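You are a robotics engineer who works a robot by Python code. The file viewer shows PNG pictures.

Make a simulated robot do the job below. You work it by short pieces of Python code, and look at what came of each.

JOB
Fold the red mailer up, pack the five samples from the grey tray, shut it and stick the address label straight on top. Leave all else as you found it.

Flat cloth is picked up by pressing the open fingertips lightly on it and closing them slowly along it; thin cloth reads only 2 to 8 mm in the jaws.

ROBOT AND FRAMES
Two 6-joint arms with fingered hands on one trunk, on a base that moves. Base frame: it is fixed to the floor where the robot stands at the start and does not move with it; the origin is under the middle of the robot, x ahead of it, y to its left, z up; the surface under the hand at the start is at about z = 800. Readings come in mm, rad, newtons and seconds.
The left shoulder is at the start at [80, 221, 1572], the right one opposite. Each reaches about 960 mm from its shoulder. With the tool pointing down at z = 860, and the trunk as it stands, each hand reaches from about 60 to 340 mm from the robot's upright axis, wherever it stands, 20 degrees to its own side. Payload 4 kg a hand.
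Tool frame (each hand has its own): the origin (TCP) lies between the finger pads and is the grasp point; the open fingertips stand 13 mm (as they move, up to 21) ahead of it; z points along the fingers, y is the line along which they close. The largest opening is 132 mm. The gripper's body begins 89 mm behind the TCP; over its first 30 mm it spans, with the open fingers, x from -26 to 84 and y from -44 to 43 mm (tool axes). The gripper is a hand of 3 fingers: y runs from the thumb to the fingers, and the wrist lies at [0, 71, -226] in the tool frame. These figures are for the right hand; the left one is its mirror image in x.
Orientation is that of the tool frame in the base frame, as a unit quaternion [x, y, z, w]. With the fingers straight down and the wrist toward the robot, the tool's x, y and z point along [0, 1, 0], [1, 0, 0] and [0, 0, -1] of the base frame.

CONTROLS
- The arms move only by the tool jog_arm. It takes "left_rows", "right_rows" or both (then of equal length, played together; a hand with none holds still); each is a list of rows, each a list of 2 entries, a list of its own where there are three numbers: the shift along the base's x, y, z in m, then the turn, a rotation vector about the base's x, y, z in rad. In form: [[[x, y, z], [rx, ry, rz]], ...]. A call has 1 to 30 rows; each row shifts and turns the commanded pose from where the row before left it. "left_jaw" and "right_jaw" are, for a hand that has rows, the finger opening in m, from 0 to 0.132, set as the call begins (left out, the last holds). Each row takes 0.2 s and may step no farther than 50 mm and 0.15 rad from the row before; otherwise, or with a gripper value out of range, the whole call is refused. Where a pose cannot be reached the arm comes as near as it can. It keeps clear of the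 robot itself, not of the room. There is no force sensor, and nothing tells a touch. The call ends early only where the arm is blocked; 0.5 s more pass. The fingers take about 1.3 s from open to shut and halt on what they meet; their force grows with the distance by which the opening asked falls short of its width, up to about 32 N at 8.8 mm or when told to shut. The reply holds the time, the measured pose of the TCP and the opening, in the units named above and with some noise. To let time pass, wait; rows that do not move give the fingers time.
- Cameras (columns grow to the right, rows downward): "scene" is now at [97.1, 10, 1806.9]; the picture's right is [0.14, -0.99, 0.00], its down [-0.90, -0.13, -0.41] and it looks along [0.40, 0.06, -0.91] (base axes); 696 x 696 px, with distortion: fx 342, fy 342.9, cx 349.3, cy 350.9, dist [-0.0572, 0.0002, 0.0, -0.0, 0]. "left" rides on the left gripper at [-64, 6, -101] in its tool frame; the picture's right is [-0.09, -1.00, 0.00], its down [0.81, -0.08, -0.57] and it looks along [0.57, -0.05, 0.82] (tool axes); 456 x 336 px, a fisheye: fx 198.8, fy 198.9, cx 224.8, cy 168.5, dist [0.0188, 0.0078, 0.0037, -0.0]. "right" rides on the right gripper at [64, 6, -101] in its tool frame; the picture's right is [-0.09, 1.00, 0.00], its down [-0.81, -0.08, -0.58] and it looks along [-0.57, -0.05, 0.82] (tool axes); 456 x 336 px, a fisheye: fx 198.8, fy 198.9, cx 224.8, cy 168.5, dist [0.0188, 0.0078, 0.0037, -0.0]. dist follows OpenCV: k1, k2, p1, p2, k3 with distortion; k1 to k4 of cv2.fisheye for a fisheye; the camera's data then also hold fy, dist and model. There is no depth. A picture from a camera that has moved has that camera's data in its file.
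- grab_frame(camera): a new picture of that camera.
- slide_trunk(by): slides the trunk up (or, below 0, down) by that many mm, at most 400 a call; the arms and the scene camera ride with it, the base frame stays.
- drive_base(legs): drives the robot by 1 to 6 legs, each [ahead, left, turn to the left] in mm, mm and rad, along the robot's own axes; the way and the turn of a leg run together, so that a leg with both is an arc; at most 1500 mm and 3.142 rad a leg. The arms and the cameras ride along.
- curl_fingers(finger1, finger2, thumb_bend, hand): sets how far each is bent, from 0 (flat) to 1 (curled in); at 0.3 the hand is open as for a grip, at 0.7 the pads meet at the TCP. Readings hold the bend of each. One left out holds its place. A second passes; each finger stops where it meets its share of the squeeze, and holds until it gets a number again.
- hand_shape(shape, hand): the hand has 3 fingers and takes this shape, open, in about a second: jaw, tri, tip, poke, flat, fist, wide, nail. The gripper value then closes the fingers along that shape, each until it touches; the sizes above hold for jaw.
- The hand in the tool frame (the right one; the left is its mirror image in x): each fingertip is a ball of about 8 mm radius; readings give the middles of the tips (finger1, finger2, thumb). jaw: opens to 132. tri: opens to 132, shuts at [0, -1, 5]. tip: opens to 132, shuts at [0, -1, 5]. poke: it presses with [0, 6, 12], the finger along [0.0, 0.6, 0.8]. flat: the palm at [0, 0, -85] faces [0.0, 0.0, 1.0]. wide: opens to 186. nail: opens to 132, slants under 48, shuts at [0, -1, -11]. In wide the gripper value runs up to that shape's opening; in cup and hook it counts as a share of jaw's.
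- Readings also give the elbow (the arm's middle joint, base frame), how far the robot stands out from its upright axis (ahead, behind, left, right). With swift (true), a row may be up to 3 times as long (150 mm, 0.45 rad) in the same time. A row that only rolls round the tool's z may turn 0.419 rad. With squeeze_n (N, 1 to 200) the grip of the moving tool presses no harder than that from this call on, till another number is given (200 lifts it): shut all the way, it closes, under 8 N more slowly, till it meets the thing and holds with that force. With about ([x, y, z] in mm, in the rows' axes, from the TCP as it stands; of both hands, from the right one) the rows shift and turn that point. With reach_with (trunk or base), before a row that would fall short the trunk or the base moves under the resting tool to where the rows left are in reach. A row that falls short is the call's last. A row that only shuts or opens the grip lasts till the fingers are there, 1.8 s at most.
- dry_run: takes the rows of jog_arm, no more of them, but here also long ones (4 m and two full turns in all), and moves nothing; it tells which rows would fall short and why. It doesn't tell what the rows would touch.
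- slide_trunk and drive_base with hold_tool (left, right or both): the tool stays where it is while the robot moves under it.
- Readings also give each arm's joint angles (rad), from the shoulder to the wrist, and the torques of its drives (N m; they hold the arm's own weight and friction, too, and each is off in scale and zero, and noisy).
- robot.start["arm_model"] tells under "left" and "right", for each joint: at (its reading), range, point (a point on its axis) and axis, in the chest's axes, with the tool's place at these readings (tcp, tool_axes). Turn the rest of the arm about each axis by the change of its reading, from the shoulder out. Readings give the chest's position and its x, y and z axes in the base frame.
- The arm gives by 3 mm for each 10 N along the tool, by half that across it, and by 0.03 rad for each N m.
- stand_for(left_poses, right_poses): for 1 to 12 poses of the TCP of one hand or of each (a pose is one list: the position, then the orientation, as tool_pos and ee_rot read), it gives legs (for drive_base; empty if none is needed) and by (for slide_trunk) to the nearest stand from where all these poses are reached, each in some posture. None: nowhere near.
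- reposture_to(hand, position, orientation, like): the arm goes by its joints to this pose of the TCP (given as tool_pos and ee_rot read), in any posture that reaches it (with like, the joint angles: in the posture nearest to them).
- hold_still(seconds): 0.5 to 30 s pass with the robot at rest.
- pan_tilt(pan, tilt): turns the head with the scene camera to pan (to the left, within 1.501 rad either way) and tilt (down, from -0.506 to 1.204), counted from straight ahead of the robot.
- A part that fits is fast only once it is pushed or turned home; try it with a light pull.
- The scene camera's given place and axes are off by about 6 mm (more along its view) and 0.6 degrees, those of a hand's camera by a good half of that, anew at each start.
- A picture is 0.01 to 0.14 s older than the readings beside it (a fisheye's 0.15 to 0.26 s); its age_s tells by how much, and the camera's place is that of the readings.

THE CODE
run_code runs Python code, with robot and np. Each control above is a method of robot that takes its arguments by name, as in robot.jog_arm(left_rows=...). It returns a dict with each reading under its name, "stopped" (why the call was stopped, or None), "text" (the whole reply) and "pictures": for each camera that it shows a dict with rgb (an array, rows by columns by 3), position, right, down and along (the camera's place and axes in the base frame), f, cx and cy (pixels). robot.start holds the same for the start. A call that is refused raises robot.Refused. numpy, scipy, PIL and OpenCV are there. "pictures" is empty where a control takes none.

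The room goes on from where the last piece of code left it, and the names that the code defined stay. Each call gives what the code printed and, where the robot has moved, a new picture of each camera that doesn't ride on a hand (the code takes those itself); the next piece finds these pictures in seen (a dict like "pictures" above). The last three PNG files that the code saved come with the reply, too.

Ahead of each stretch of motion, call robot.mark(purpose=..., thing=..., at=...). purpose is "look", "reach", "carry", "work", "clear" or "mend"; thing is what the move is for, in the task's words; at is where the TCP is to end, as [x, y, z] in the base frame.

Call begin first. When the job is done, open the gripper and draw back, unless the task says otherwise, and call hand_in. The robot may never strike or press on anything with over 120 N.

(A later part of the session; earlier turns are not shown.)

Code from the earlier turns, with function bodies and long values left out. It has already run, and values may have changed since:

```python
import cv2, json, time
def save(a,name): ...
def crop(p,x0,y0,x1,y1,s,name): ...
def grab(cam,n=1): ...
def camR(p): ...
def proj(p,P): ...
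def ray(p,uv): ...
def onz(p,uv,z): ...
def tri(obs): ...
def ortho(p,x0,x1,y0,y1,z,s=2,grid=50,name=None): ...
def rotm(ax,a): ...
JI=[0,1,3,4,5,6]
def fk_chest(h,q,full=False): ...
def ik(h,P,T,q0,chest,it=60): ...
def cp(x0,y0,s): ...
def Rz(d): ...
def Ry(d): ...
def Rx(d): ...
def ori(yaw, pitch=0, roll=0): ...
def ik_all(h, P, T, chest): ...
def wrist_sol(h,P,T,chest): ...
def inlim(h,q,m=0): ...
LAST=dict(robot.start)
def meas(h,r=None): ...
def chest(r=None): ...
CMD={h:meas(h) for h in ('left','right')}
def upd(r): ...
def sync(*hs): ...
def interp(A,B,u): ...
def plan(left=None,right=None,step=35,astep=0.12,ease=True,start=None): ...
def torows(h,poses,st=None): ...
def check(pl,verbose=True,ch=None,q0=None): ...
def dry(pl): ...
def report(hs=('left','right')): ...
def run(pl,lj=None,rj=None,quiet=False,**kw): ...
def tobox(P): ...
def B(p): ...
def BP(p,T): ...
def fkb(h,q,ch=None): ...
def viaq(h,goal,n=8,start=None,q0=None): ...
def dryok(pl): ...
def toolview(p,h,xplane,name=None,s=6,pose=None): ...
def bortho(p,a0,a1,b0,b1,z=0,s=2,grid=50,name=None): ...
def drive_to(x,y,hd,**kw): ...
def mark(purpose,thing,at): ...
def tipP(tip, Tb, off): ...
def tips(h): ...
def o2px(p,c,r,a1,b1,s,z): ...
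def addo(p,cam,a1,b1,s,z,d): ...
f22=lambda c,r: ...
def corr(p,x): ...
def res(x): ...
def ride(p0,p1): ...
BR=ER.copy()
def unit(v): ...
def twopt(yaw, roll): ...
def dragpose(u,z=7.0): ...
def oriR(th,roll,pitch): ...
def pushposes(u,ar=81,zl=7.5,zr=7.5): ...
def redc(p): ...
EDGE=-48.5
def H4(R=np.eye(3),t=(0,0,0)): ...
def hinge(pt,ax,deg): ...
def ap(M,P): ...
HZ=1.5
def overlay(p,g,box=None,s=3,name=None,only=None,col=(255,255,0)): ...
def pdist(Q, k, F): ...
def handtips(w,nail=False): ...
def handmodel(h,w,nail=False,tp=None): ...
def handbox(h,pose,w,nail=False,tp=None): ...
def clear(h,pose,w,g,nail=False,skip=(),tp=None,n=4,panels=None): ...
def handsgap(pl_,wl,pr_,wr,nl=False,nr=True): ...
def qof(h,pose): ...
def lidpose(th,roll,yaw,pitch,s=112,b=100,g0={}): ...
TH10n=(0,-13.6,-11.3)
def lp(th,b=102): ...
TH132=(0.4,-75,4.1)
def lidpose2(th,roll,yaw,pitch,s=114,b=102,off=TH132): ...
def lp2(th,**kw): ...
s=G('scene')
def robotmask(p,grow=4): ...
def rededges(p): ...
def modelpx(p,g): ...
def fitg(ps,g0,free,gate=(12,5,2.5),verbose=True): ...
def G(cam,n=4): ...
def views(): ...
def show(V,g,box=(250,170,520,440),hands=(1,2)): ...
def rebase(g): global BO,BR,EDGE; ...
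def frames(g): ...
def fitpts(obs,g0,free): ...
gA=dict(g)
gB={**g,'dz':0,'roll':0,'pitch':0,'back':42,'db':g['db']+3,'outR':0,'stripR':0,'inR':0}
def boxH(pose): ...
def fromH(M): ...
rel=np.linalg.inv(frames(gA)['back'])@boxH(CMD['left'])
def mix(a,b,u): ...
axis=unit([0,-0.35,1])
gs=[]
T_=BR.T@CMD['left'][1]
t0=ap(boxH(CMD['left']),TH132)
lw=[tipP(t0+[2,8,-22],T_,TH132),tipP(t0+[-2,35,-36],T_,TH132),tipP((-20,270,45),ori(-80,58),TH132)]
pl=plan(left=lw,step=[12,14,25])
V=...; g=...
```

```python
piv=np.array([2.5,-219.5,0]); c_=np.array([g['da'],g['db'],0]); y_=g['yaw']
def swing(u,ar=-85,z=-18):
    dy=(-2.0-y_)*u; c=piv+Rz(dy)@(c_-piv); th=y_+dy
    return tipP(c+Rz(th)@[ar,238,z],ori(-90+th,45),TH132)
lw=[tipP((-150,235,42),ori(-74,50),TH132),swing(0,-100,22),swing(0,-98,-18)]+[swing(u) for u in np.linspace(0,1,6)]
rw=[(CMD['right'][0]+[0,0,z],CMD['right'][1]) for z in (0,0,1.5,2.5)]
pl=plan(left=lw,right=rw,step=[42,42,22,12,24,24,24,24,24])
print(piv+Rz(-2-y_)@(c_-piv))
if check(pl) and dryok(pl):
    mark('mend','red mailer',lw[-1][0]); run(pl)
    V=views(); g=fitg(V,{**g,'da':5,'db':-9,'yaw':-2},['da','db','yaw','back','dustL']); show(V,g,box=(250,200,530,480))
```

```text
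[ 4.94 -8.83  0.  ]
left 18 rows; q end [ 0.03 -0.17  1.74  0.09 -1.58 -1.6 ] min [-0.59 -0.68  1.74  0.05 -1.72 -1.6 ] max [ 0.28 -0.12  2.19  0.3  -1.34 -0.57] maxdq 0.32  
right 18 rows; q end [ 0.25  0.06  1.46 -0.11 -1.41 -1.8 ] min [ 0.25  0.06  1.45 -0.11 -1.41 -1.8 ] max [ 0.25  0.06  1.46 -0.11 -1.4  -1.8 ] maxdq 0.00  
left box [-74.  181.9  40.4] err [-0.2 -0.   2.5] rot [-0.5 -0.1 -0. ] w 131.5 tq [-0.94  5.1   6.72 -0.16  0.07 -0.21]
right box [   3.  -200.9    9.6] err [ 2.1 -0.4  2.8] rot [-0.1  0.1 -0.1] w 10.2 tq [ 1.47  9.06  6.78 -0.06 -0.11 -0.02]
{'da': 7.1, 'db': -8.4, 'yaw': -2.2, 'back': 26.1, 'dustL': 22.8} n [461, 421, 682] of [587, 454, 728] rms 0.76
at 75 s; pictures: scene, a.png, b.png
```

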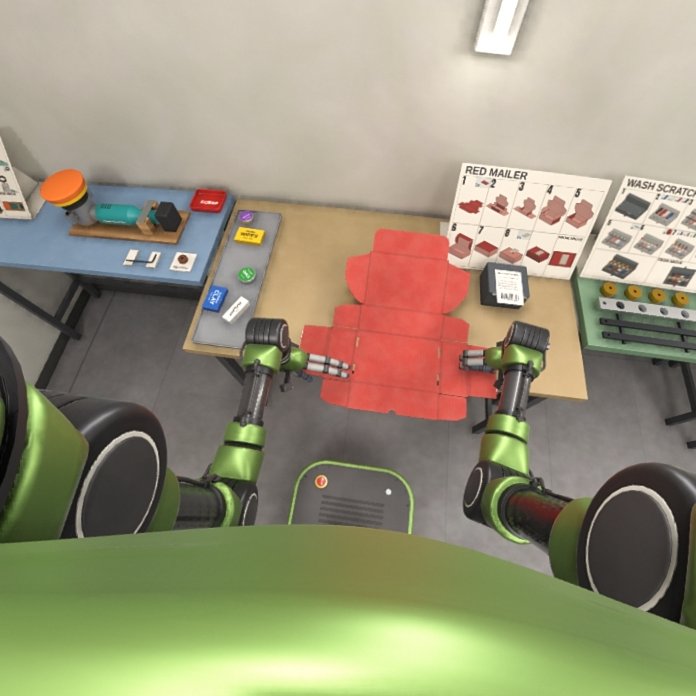

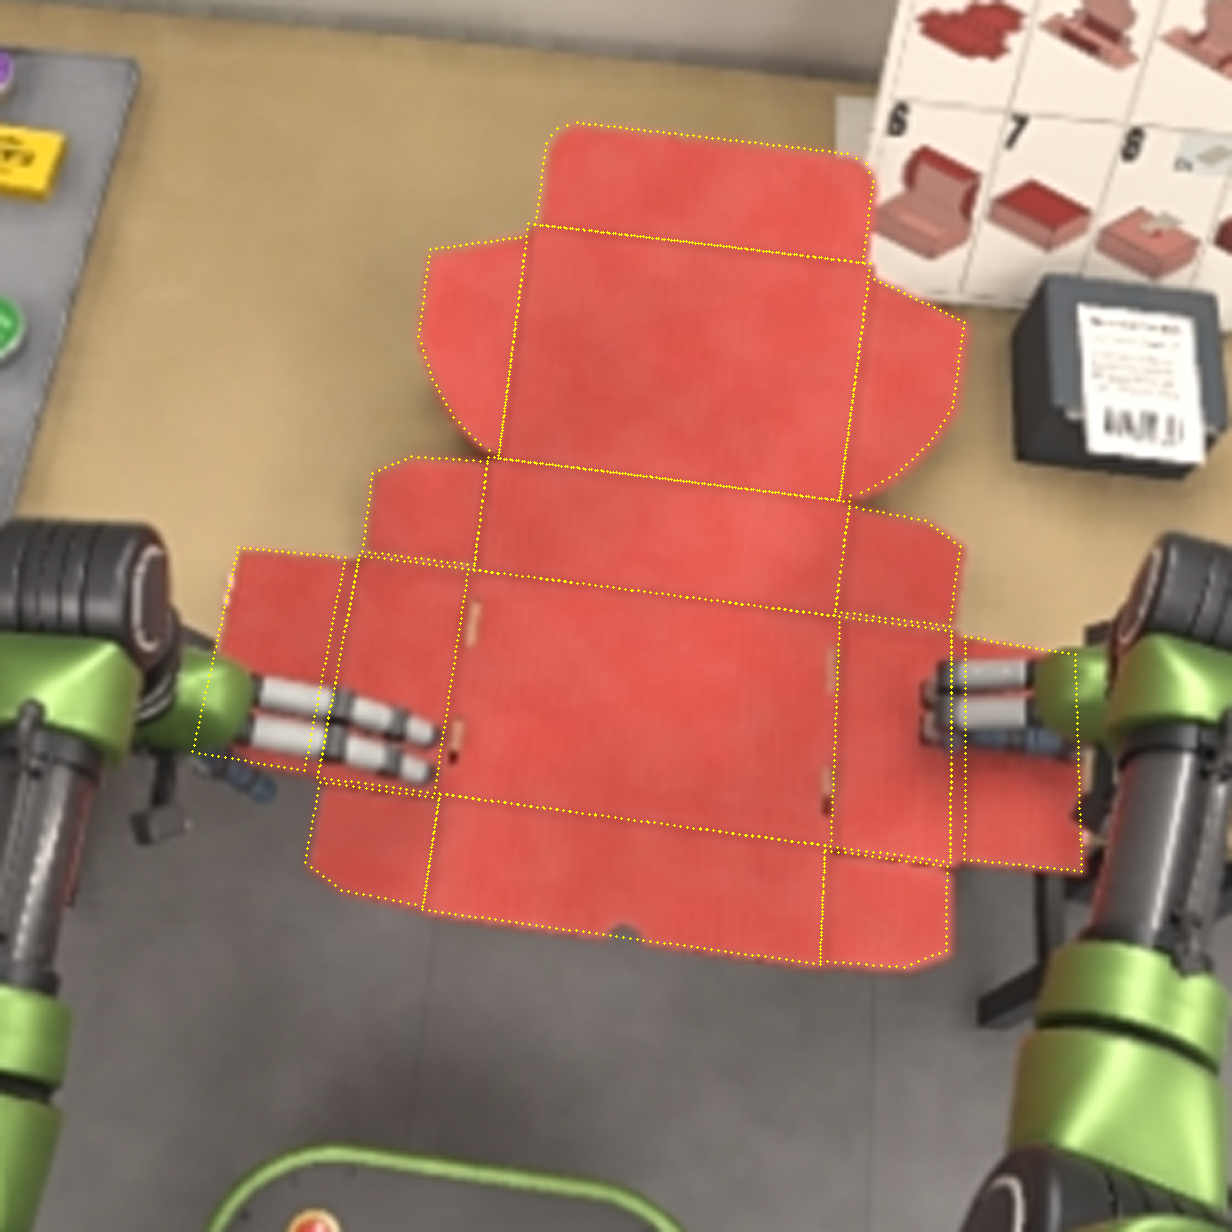

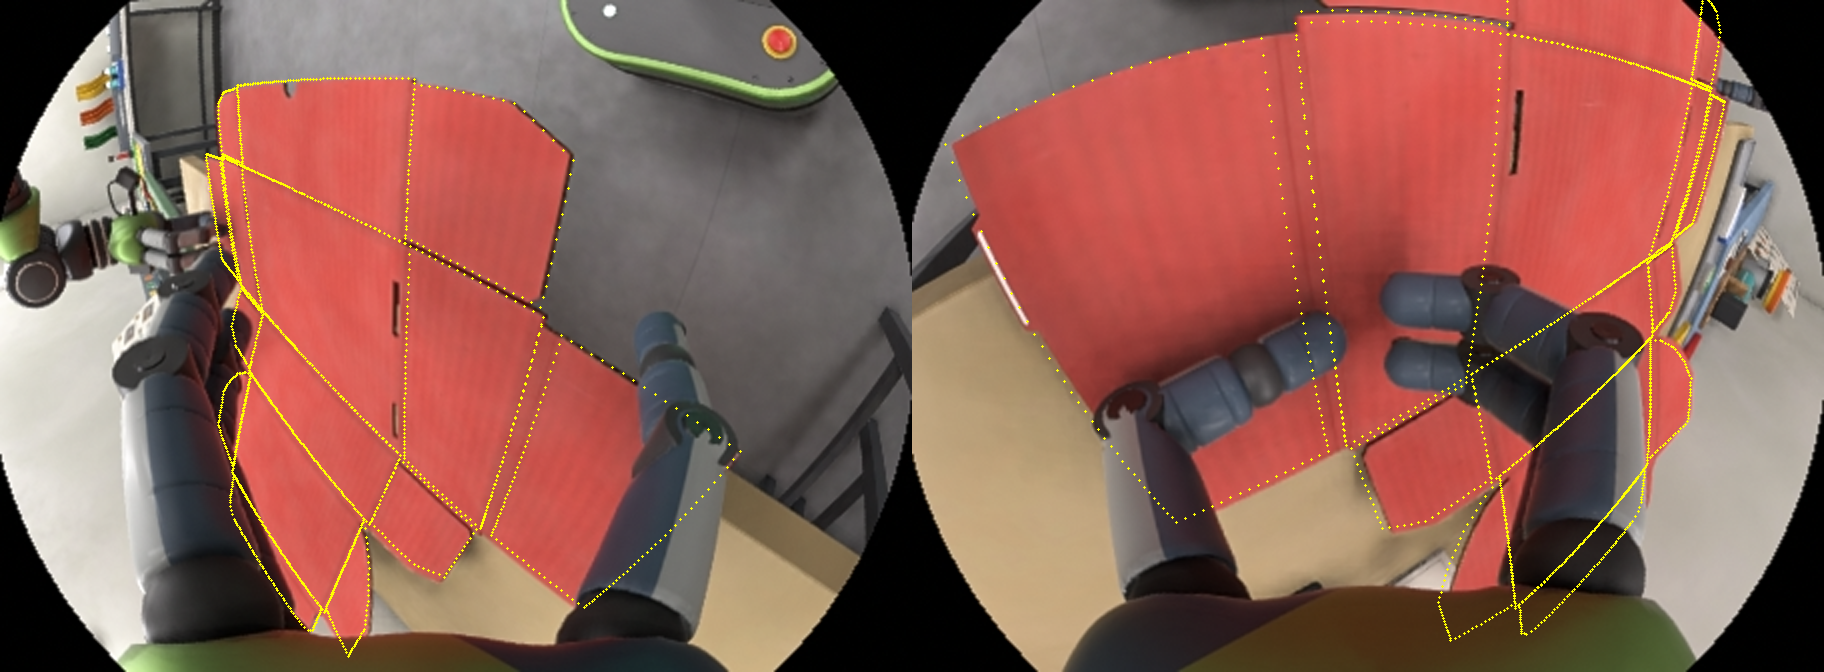

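```python
rebase(g); print(EDGE); G0=dict(g)
TH45=(0.5,-31.3,4.2)
def wallpose(th,s=58,b=68):
    F=frames({'front':th}); tip=ap(F['front'],(-80-s,b,-8.3))
    return tipP(tip,ori(-12,np.interp(th,[0,40,90,130,160],[56,58,52,42,32])),TH45)
TRh=oriR(0,0,26); hold=tipP((30,-72,7),TRh,TH10n)
for t in (0,15,30,60,90,120,140,155):
    gg={**G0,'front':t}; print(t,clear('left',wallpose(t),45,gg,skip=('thtip',),n=2),qof('left',wallpose(t))[JI],handsgap(wallpose(t),45,hold,10),clear('right',hold,10,gg,nail=True,panels=['front','efR','back','lid','ebR'],n=1))
w0=wallpose(0)
lw=[tipP((-130,240,-10),ori(-85,46),TH132),tipP((-195,190,-12),ori(-55,52),TH45),tipP((-185,85,-16),ori(-16,56),TH45),tipP((-140,68,-14),ori(-12,56),TH45)]
rw=[(CMD['right'][0]+[0,0,16],CMD['right'][1]),tipP((20,-130,34),TRh,TH10n),tipP((30,-74,20),TRh,TH10n),hold]
pl=plan(left=lw,right=rw,step=[25,40,40,16])
for i,p_ in enumerate(pl['left']): print(i,clear('left',p_,max(45,132-25*i),G0,n=2),clear('left',p_,45,G0,n=1))
check(pl); dryok(pl)
```

```text
-47.55467144407552
0 [('front/thmid', -1.6), ('base/f2tip', 37.1)] [-0.95 -0.36  1.77 -0.2  -1.21  0.79] (125, 'f1tip', 'f1mid') [('table/thtip', -1.3)]
15 [('front/thmid', 3.6), ('efL/thmid', 40.5)] [-0.96 -0.37  1.82 -0.21 -1.24  0.8 ] (125, 'f1tip', 'f1mid') [('table/thtip', -1.3)]
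30 [('front/thmid', 8.5), ('efL/thmid', 42.2)] [-0.96 -0.38  1.87 -0.21 -1.27  0.79] (123, 'f1tip', 'f1mid') [('table/thtip', -1.3)]
60 [('front/thmid', 15.7), ('efL/thmid', 45.2)] [-0.88 -0.35  1.93 -0.17 -1.37  0.68] (111, 'f1tip', 'f1mid') [('table/thtip', -1.3)]
90 [('front/thmid', 18.9), ('efL/thmid', 46.8)] [-0.77 -0.27  1.93 -0.11 -1.48  0.56] (91, 'f1tip', 'f1mid') [('table/thtip', -1.3)]
120 [('front/thmid', 18.4), ('efL/thmid', 46.7)] [-0.66 -0.14  1.85 -0.03 -1.63  0.44] (67, 'f1tip', 'f1mid') [('table/thtip', -1.3)]
140 [('front/thmid', 16.6), ('base/thmid', 41.3)] [-0.6  -0.04  1.74  0.01 -1.72  0.39] (53, 'f1tip', 'f1mid') [('table/thtip', -1.3)]
155 [('front/thmid', 14.7), ('base/thmid', 31.5)] [-0.56  0.03  1.64  0.04 -1.77  0.36] (48, 'f1tip', 'f1mid') [('table/thtip', -1.3)]
0 [('inL/thmid', 15.8), ('stripL/thtip', 32.6)] [('efL/thtip', 7.6)]
1 [('efL/thtip', 24.3), ('inL/thtip', 41.6)] [('efL/thtip', 13.3)]
2 [('efL/thtip', 13.0), ('outL/thtip', 57.1)] [('efL/thtip', 7.1)]
3 [('efL/thtip', 13.5), ('front/f1tip', 56.3)] [('efL/thtip', 11.4)]
4 [('efL/thtip', 21.5), ('front/f1tip', 48.8)] [('efL/thtip', 21.5)]
5 [('efL/f2tip', 30.0), ('front/f1tip', 45.4)] [('efL/f2tip', 30.0)]
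6 [('efL/f2tip', 27.3), ('front/f1tip', 40.6)] [('efL/f2tip', 27.3)]
7 [('efL/f2tip', 26.0), ('front/f1tip', 32.0)] [('efL/f2tip', 26.0)]
8 [('efL/f2tip', 25.2), ('front/f2tip', 27.0)] [('efL/f2tip', 25.2)]
9 [('front/f2tip', 24.8), ('efL/f2tip', 24.8)] [('front/f2tip', 24.8)]
10 [('front/f2tip', 24.5), ('efL/f2tip', 27.7)] [('front/f2tip', 24.5)]
11 [('front/f2tip', 24.2), ('efL/f2tip', 34.7)] [('front/f2tip', 24.2)]
12 [('front/thtip', 18.1), ('efL/thtip', 39.8)] [('front/thtip', 18.1)]
13 [('front/thtip', 8.4), ('efL/thtip', 39.3)] [('front/thtip', 8.4)]
14 [('front/thtip', 5.3), ('base/f2tip', 37.3)] [('front/thtip', 5.3)]
15 [('front/thmid', 4.4), ('base/f2tip', 33.2)] [('front/thmid', 4.4)]
left 16 rows; q end [-0.96 -0.36  1.75 -0.2  -1.2   0.8 ] min [-1.04 -0.62  1.75 -0.21 -1.58 -1.58] max [ 0.07 -0.21  1.93  0.18 -1.06  0.84] maxdq 0.36  
right 16 rows; q end [-0.15  0.17  1.33 -0.24 -1.54 -1.41] min [-0.15  0.05  1.33 -0.25 -1.6  -1.8 ] max [ 0.25  0.17  1.52 -0.11 -1.43 -1.41] maxdq 0.06
at 75 s; pictures: scene
```

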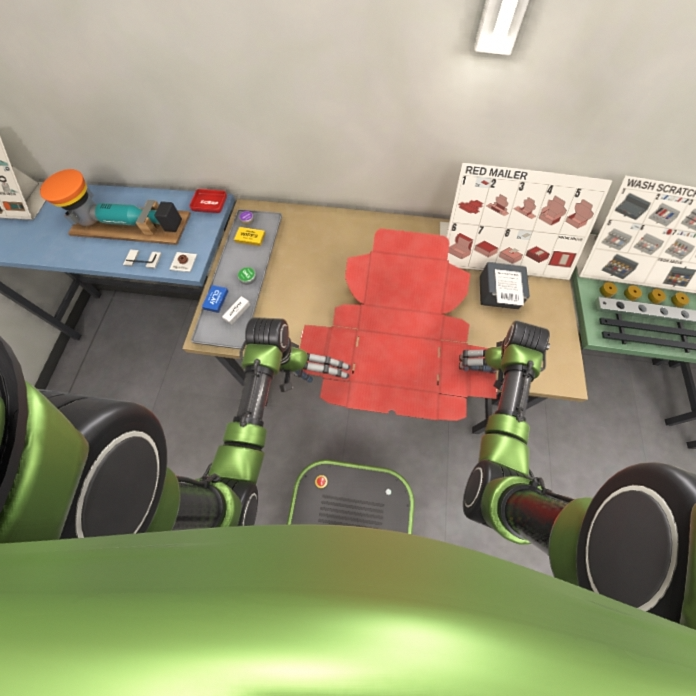

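```python
lw[0]=tipP((-135,255,-14),ori(-85,46),TH132); lw[1]=tipP((-200,195,-14),ori(-55,52),TH45)
pl=plan(left=lw,right=rw,step=[25,40,40,16])
if check(pl,False):
    mark('reach','front wall of the mailer',lw[-1][0]); run(pl,lj=45); print(tips('right')[2],tips('left')[2])
    pl=plan(left=[wallpose(t) for t in (5,20,40,60,80,100,120,140,155)],step=16)
    if check(pl,False):
        mark('work','front wall of the mailer',pl['left'][-1][0]); run(pl)
        V=views(); g=fitg(V,{**G0,'front':155},['da','db','yaw','back','front'])
        pl=plan(left=[wallpose(t) for t in (140,120,100,85)],step=18); run(pl)
        V=views(); g=fitg(V,{**g,'front':88},['da','db','yaw','back','front']); show(V,g,box=(250,200,530,480))
```

```text
left box [-124.    65.3   14.2] err [ 2.4  0.7 -0.1] rot [ 0.  -0.3 -0.1] w 45.5 tq [ 0.11  3.13  6.62 -0.5   0.16 -0.1 ]
right box [ 29.7 -55.5   5.7] err [-0.3 -0.7  2.9] rot [-0.2  0.1 -0.2] w 10.2 tq [-0.26 13.19  7.31  0.29 -0.02  0.11]
[ 28.99 -72.68  12.06] [-138.36   67.8   -14.53]
left box [-17.   65.7  55.4] err [-8.5  3.1 -0.3] rot [ 0.3  1.  -0.3] w 51.7 tq [ 3.82 21.9  12.69 -1.79  4.14 -0.17]
{'da': 28.4, 'db': 13.5, 'yaw': -17.2, 'back': 15.3, 'front': 63.3} n [293, 141, 130] of [402, 353, 312] rms 0.89
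left box [-80.5  64.1  87.8] err [-0.9 -0.1  2. ] rot [-0.  -0.2 -0. ] w 42.8 tq [-0.08  5.29  7.73 -0.39  0.86 -0.22]
{'da': 30.7, 'db': 8.2, 'yaw': -16.3, 'back': 28.0, 'front': 79.4} n [272, 332, 221] of [469, 337, 320] rms 0.83
at 87 s; pictures: scene, a.png, b.png
```

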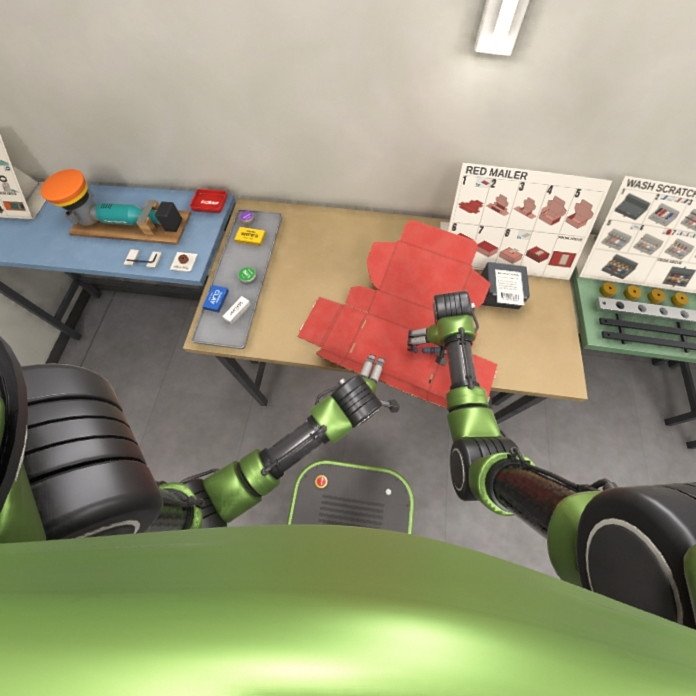

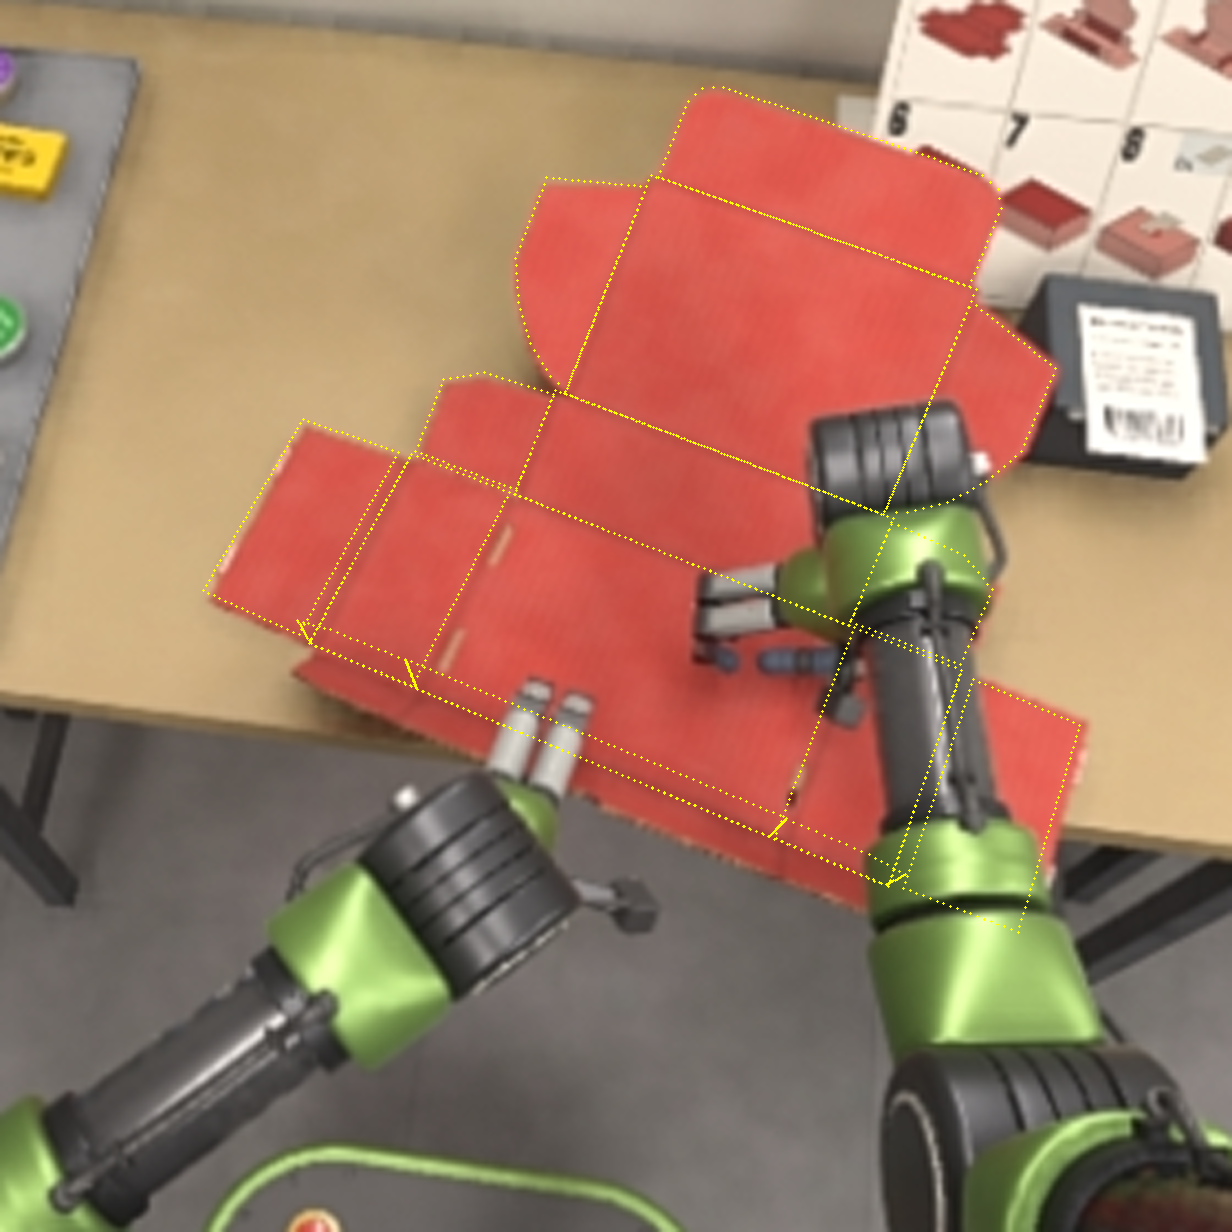

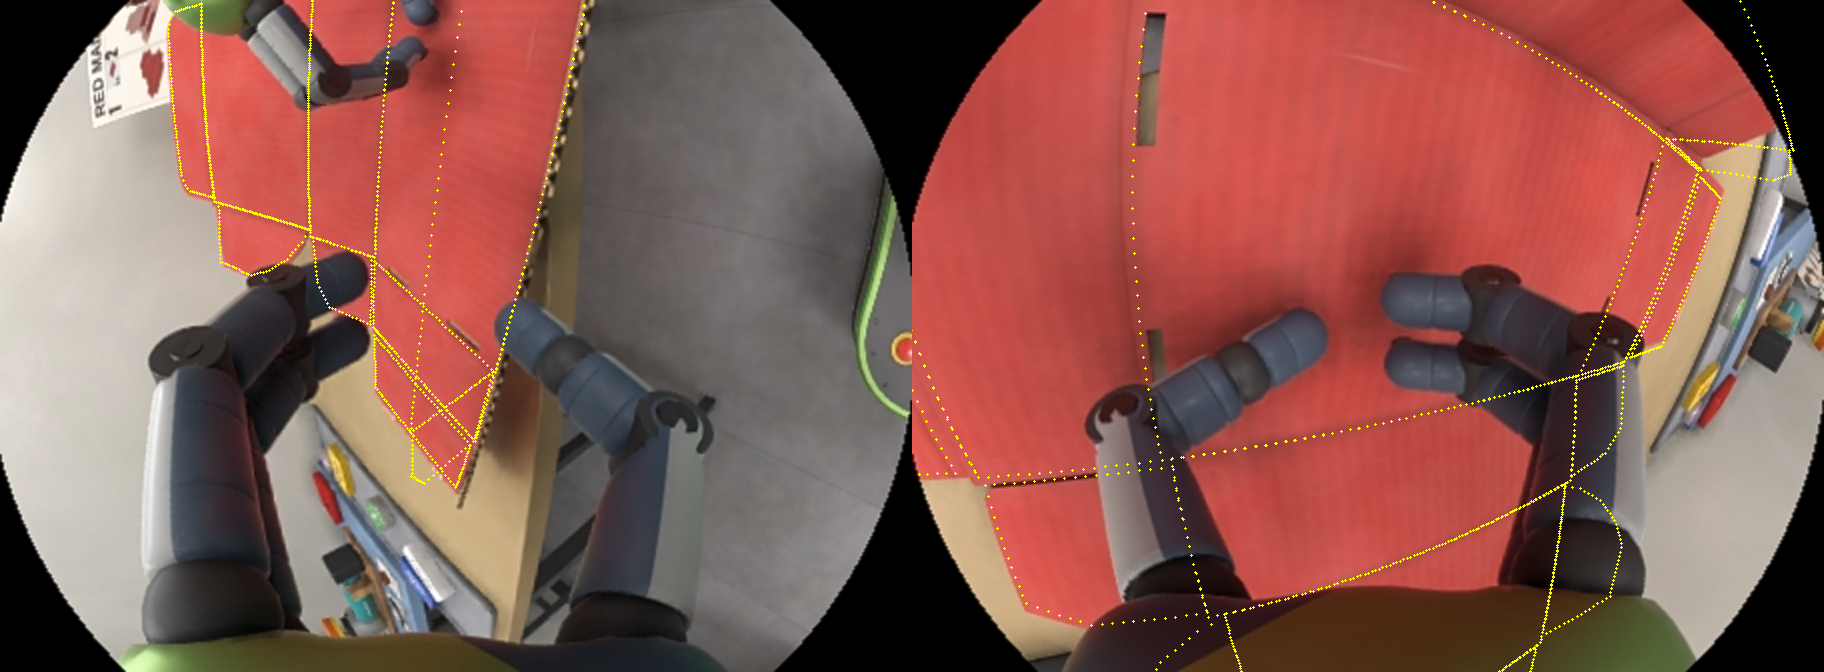

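```python
report(); print(tips('left'),tips('right'),LAST['right_fingertips'],LAST['left_fingertips'])
g=fitg(V,{**g,'front':55},['da','db','yaw','back','front','dustL','dustR','lid','tuck'],gate=(8,4,2.5)); show(V,g,box=(250,200,530,480))
print(clear('left',meas('left'),0,g,tp=LAST['left_fingertips']))
F=frames(g)
for k,pt in [('tuck',(384,-90)),('tuck',(384,90)),('dustR',(283,-180)),('dustR',(226,-180))]: print(k,B(ap(F[k],(*pt,HZ))).round())
d=np.abs(V[0]['rgb'].astype(int)-s['rgb'].astype(int)).sum(-1)
save(np.hstack([crop(V[0],430,150,620,320,4,'c.png'),cv2.resize(np.clip(d[150:320,430:620]*2,0,255).astype(np.uint8),None,fx=4,fy=4)[...,None].repeat(3,2)]),'c.png')
```

```text
left box [-80.5  64.1  87.8] err [-0.9 -0.1  2. ] rot [-0.  -0.2 -0. ] w 42.8 tq [-0.08  5.29  7.73 -0.39  0.86 -0.22]
right box [ 32.5 -52.2  11.4] err [2.5 2.7 8.6] rot [-0.2 -0.2 -0.2] w 11.5 tq [ 2.96  0.59  1.79 -1.16 -0.98 -0.16]
[[-61.13  47.41 108.85]
 [-55.87  71.44 109.38]
 [-93.31  66.55  67.09]] [[ 20.96 -45.92  27.01]
 [ 44.66 -45.42  27.28]
 [ 32.03 -73.78  10.62]] [[11.5, 12.4, -11.4], [-12.2, 13.0, -11.3], [0.4, -19.8, -8.7]] [[-12.3, 30.3, 5.1], [12.3, 30.8, 4.9], [-0.3, -24.4, 2.1]]
{'da': 26.6, 'db': 9.5, 'yaw': -16.4, 'back': 28.5, 'front': 56.1, 'dustL': 24.6, 'dustR': 6.7, 'lid': -0.1, 'tuck': -0.5} n [343, 333, 220] of [469, 337, 320] rms 0.73
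[('front/thtip', 0.4), ('table/thtip', 73.2), ('base/thtip', 73.7), ('efL/f2tip', 90.6)]
tuck [741. -89. 946.]
tuck [774.  88. 946.]
dustR [ 634. -160.  905.]
dustR [ 584. -151.  878.]
at 87 s; pictures: a.png, b.png, c.png
```

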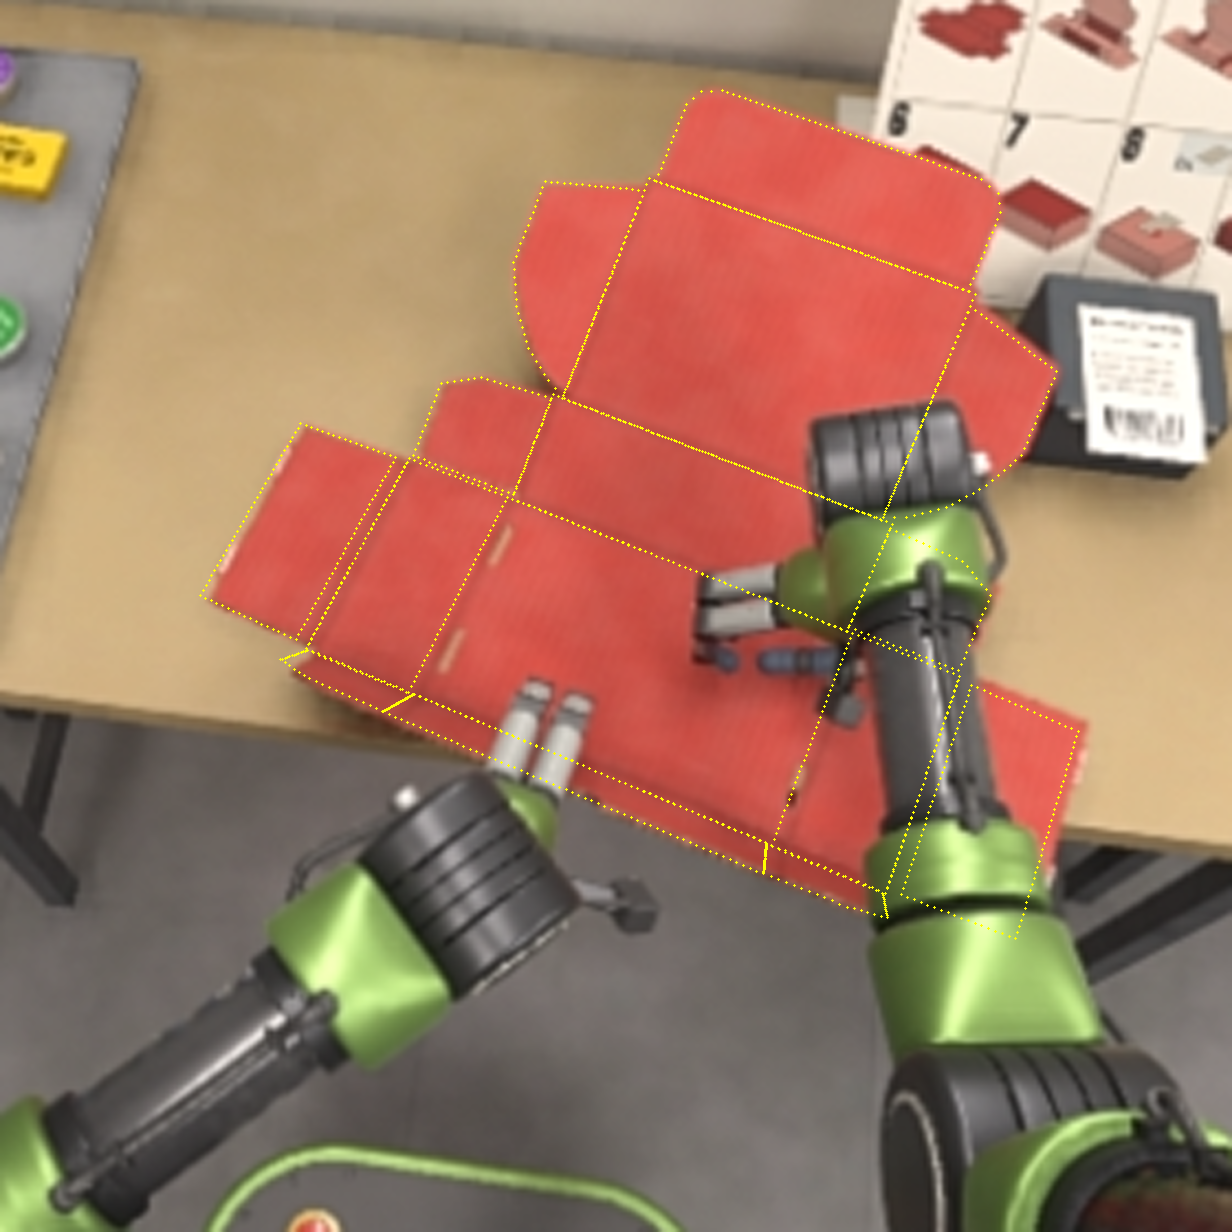

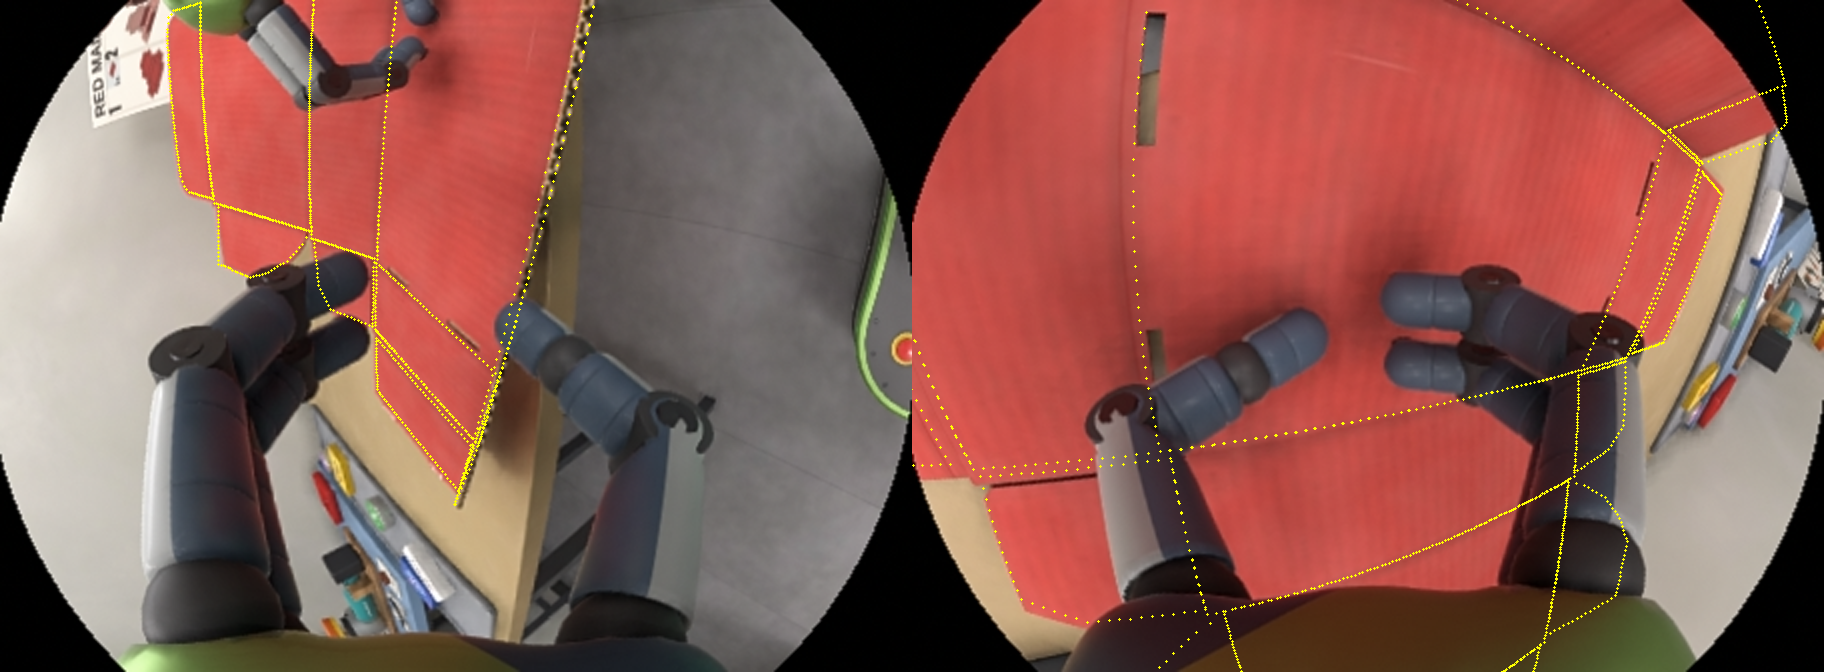

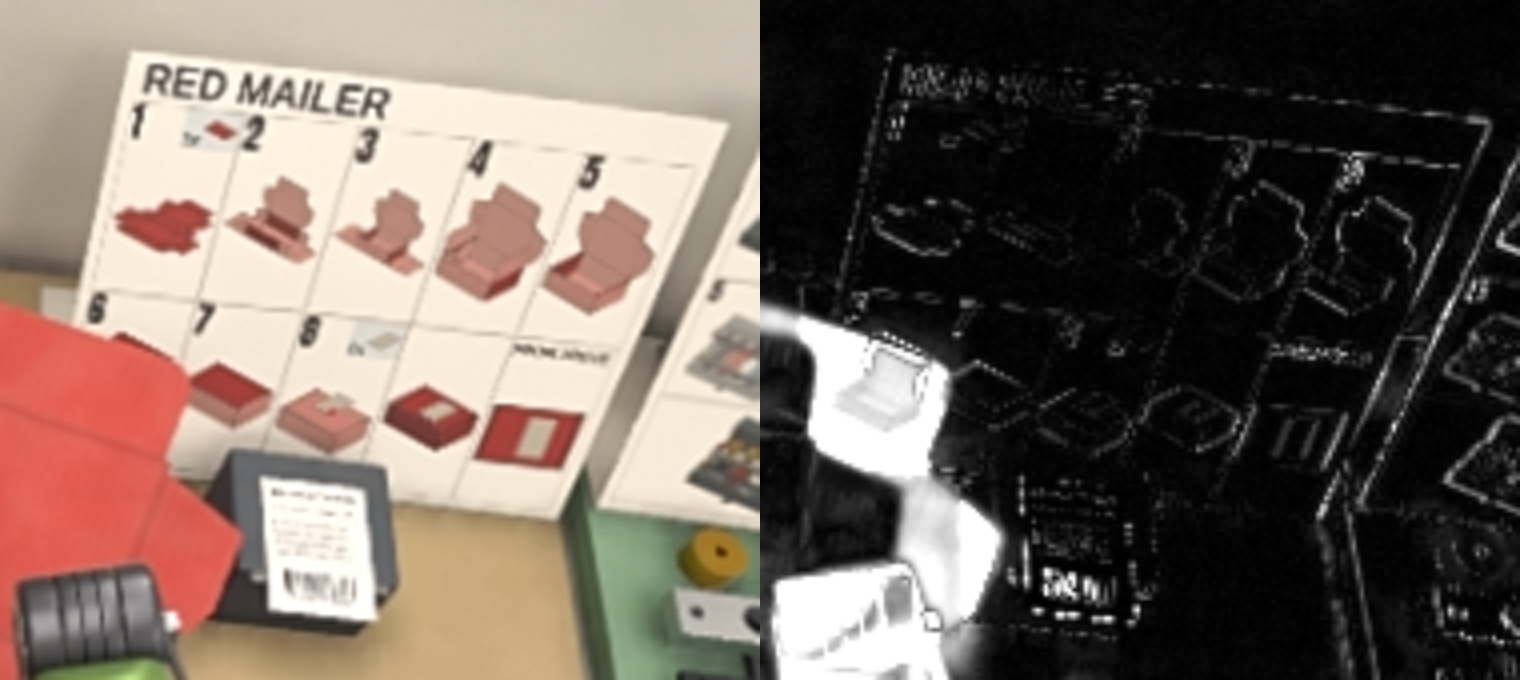

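```python
LOG=[]
def upd(r):
    for k,v in r.items():
        if k!='pictures': LAST[k]=v
    LOG.append({k:v for k,v in LAST.items() if k not in('text','arm_model','pictures')}); return r
g['da']=28.5; g['db']=8.8; rebase(g); G0=dict(g)
def wallpose(th,s=63,b=60,off=8.3):
    F=frames({'front':th}); tip=ap(F['front'],(-80-s,b,-off))
    return tipP(tip,ori(2,np.interp(th,[0,40,90,130,160],[56,56,52,42,32])),TH45)
lw=[wallpose(48,80,74,14),wallpose(48,63,62,14),wallpose(60),wallpose(75),wallpose(92)]
print(tips('left')[2],[ap(boxH(p_),TH45).round() for p_ in lw],handsgap(wallpose(155),45,meas('right'),10))
pl=plan(left=lw,step=12)
if check(pl):
    mark('work','front wall of the mailer',wallpose(155)[0]); run(pl); print(tips('left')[2],LAST['left_fingertips']); report(('right',))
    V=views(); g=fitg(V,{**g,'front':90},['da','db','yaw','back','front'],gate=(8,4,2.5)); show(V,g,box=(250,200,530,480))
```

```text
[-133.16   21.03   67.09] [array([-145.,   74.,   51.]), array([-134.,   62.,   38.]), array([-120.,   60.,   51.]), array([-106.,   60.,   60.]), array([-88.,  60.,  65.])] (52, 'f1tip', 'f2mid')
left 12 rows; q end [-0.58 -0.2   1.88 -0.06 -1.5   0.33] min [-0.77 -0.39  1.88 -0.12 -1.5   0.33] max [-0.58 -0.2   1.97 -0.06 -1.32  0.56] maxdq 0.05  
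left box [-70.9  58.5  92.8] err [ 0.5 -1.6  0.9] rot [ 0.1 -0.4  0.1] w 44.8 tq [ 0.17  4.65  6.88 -0.26  0.28 -0.16]
[-87.12  56.96  65.82] [[-12.3, 30.3, 5.1], [12.3, 30.8, 4.9], [-1.0, -31.3, 3.8]]
right box [ 21.5 -61.1   5.8] err [ 2.1 -0.5  3. ] rot [-0.2 -0.1 -0.4] w 9.6 tq [-0.96 10.32  6.23  0.63 -0.26 -0.04]
{'da': 2.0, 'db': 1.6, 'yaw': -3.8, 'back': 28.8, 'front': 69.4} n [273, 266, 206] of [446, 457, 336] rms 0.74
at 90 s; pictures: scene, a.png, b.png
```

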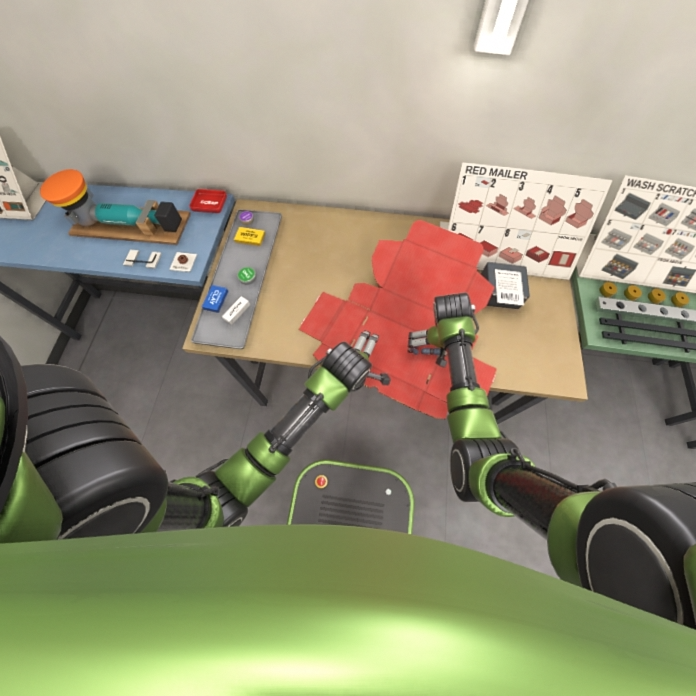

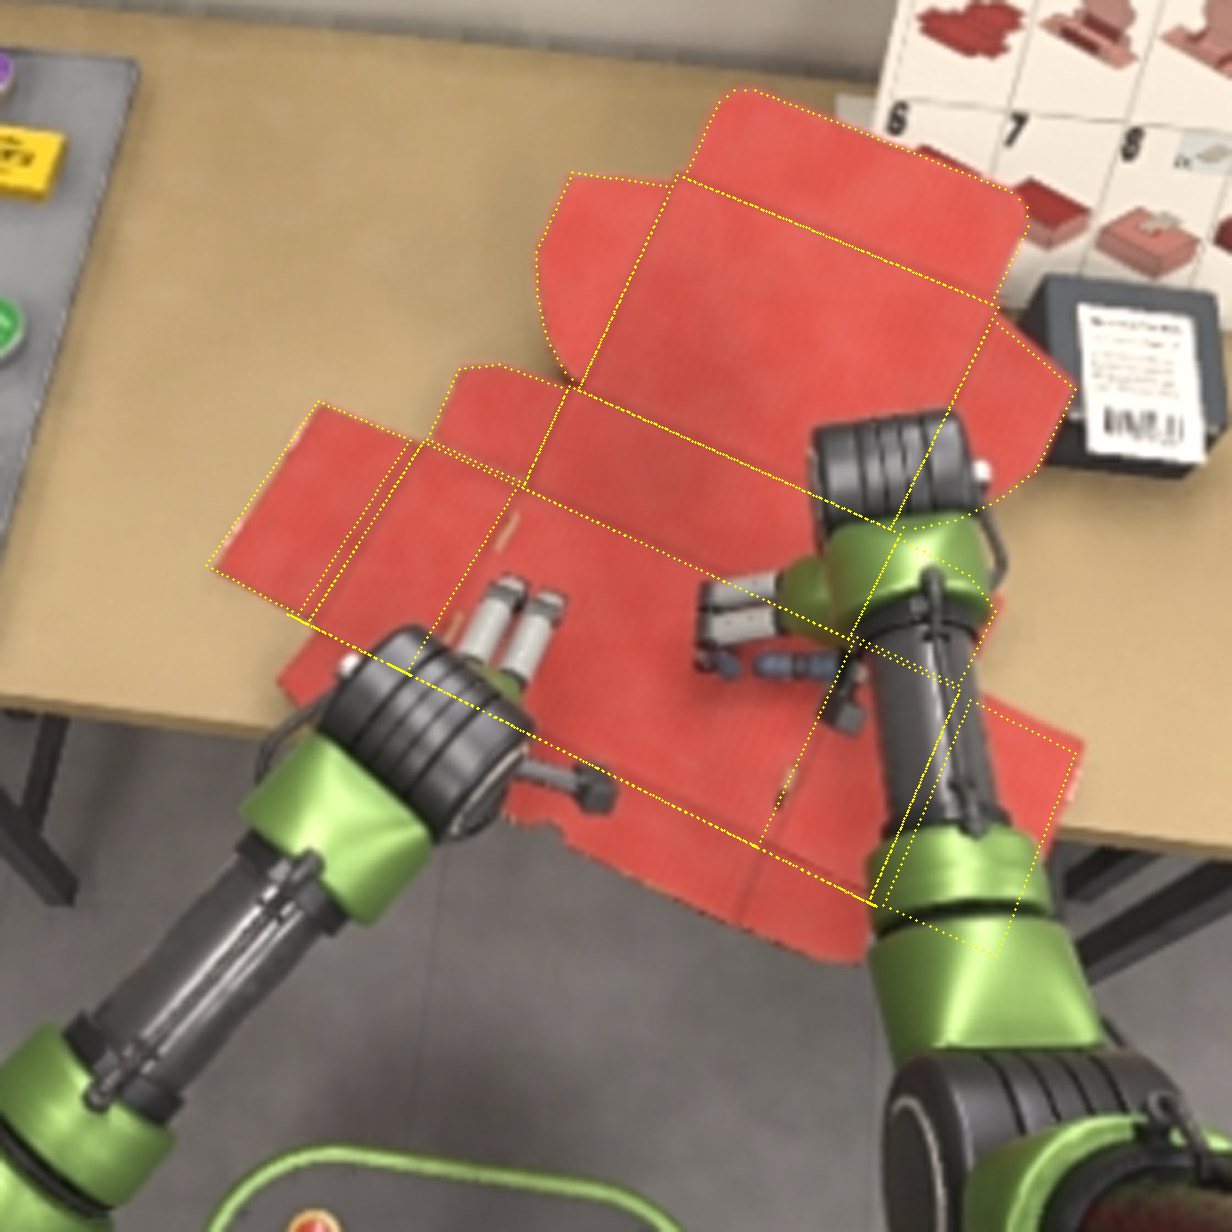

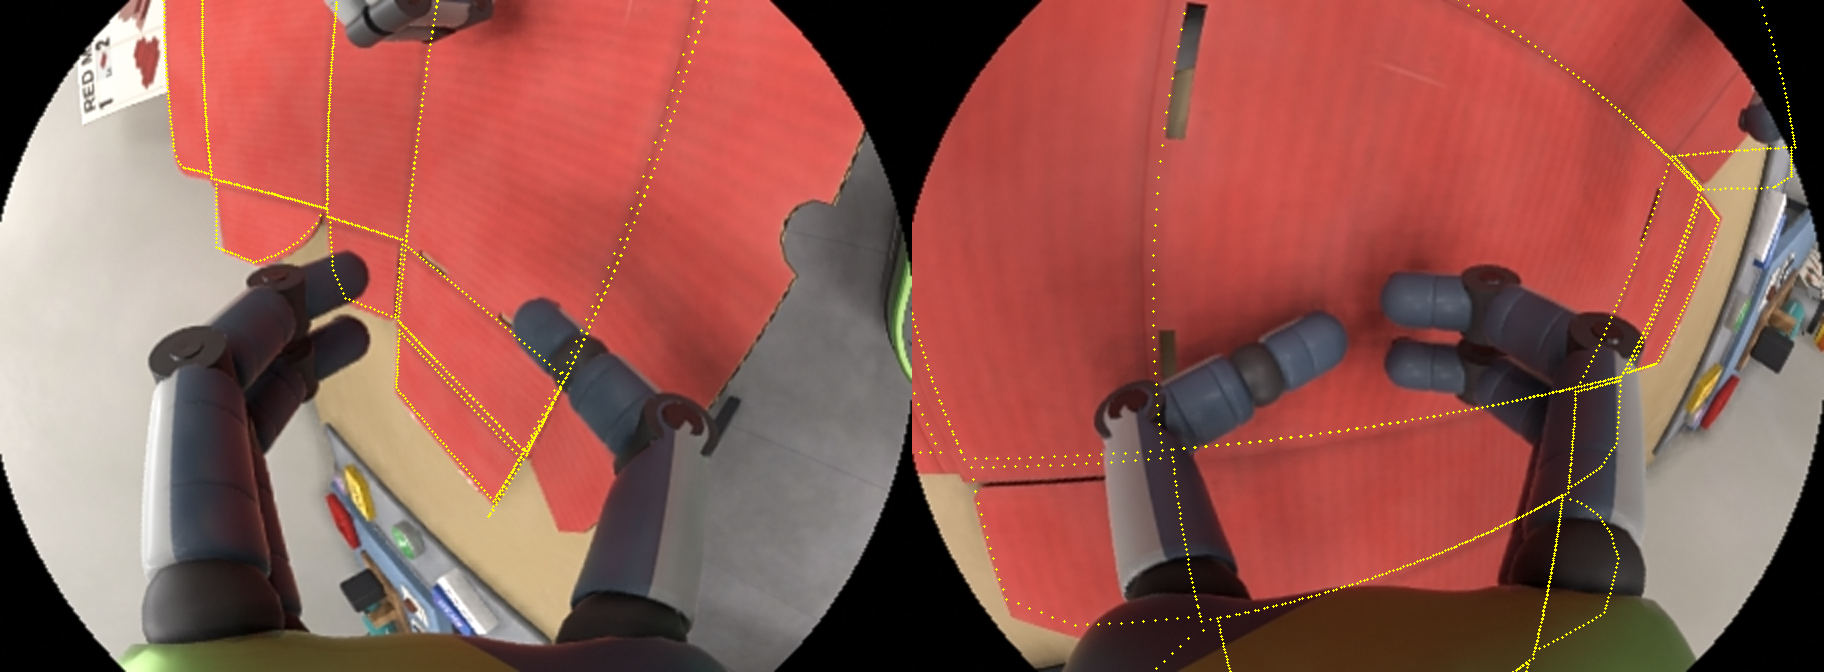

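```python
g=fitg(V,{**g,'front':25},['da','db','yaw','back','front'],gate=(8,4,2.5)); show(V,g,box=(250,200,530,480))
for p_ in lw: print(clear('left',p_,45,g,n=2))
print(tips('right'))
```

```text
{'da': 2.3, 'db': 1.5, 'yaw': -3.7, 'back': 28.8, 'front': 29.0} n [328, 398, 215] of [446, 457, 336] rms 0.74
[('front/thtip', 4.4), ('efL/thtip', 51.1)]
[('front/thtip', -6.5), ('base/thtip', 60.0)]
[('front/thmid', 4.3), ('base/thtip', 57.8)]
[('front/thmid', 14.2), ('base/thtip', 56.6)]
[('front/thmid', 21.6), ('base/thtip', 55.0)]
[[  8.76 -58.34  21.45]
 [ 31.38 -51.25  21.64]
 [ 26.48 -79.1   10.57]]
at 90 s; pictures: a.png, b.png
```

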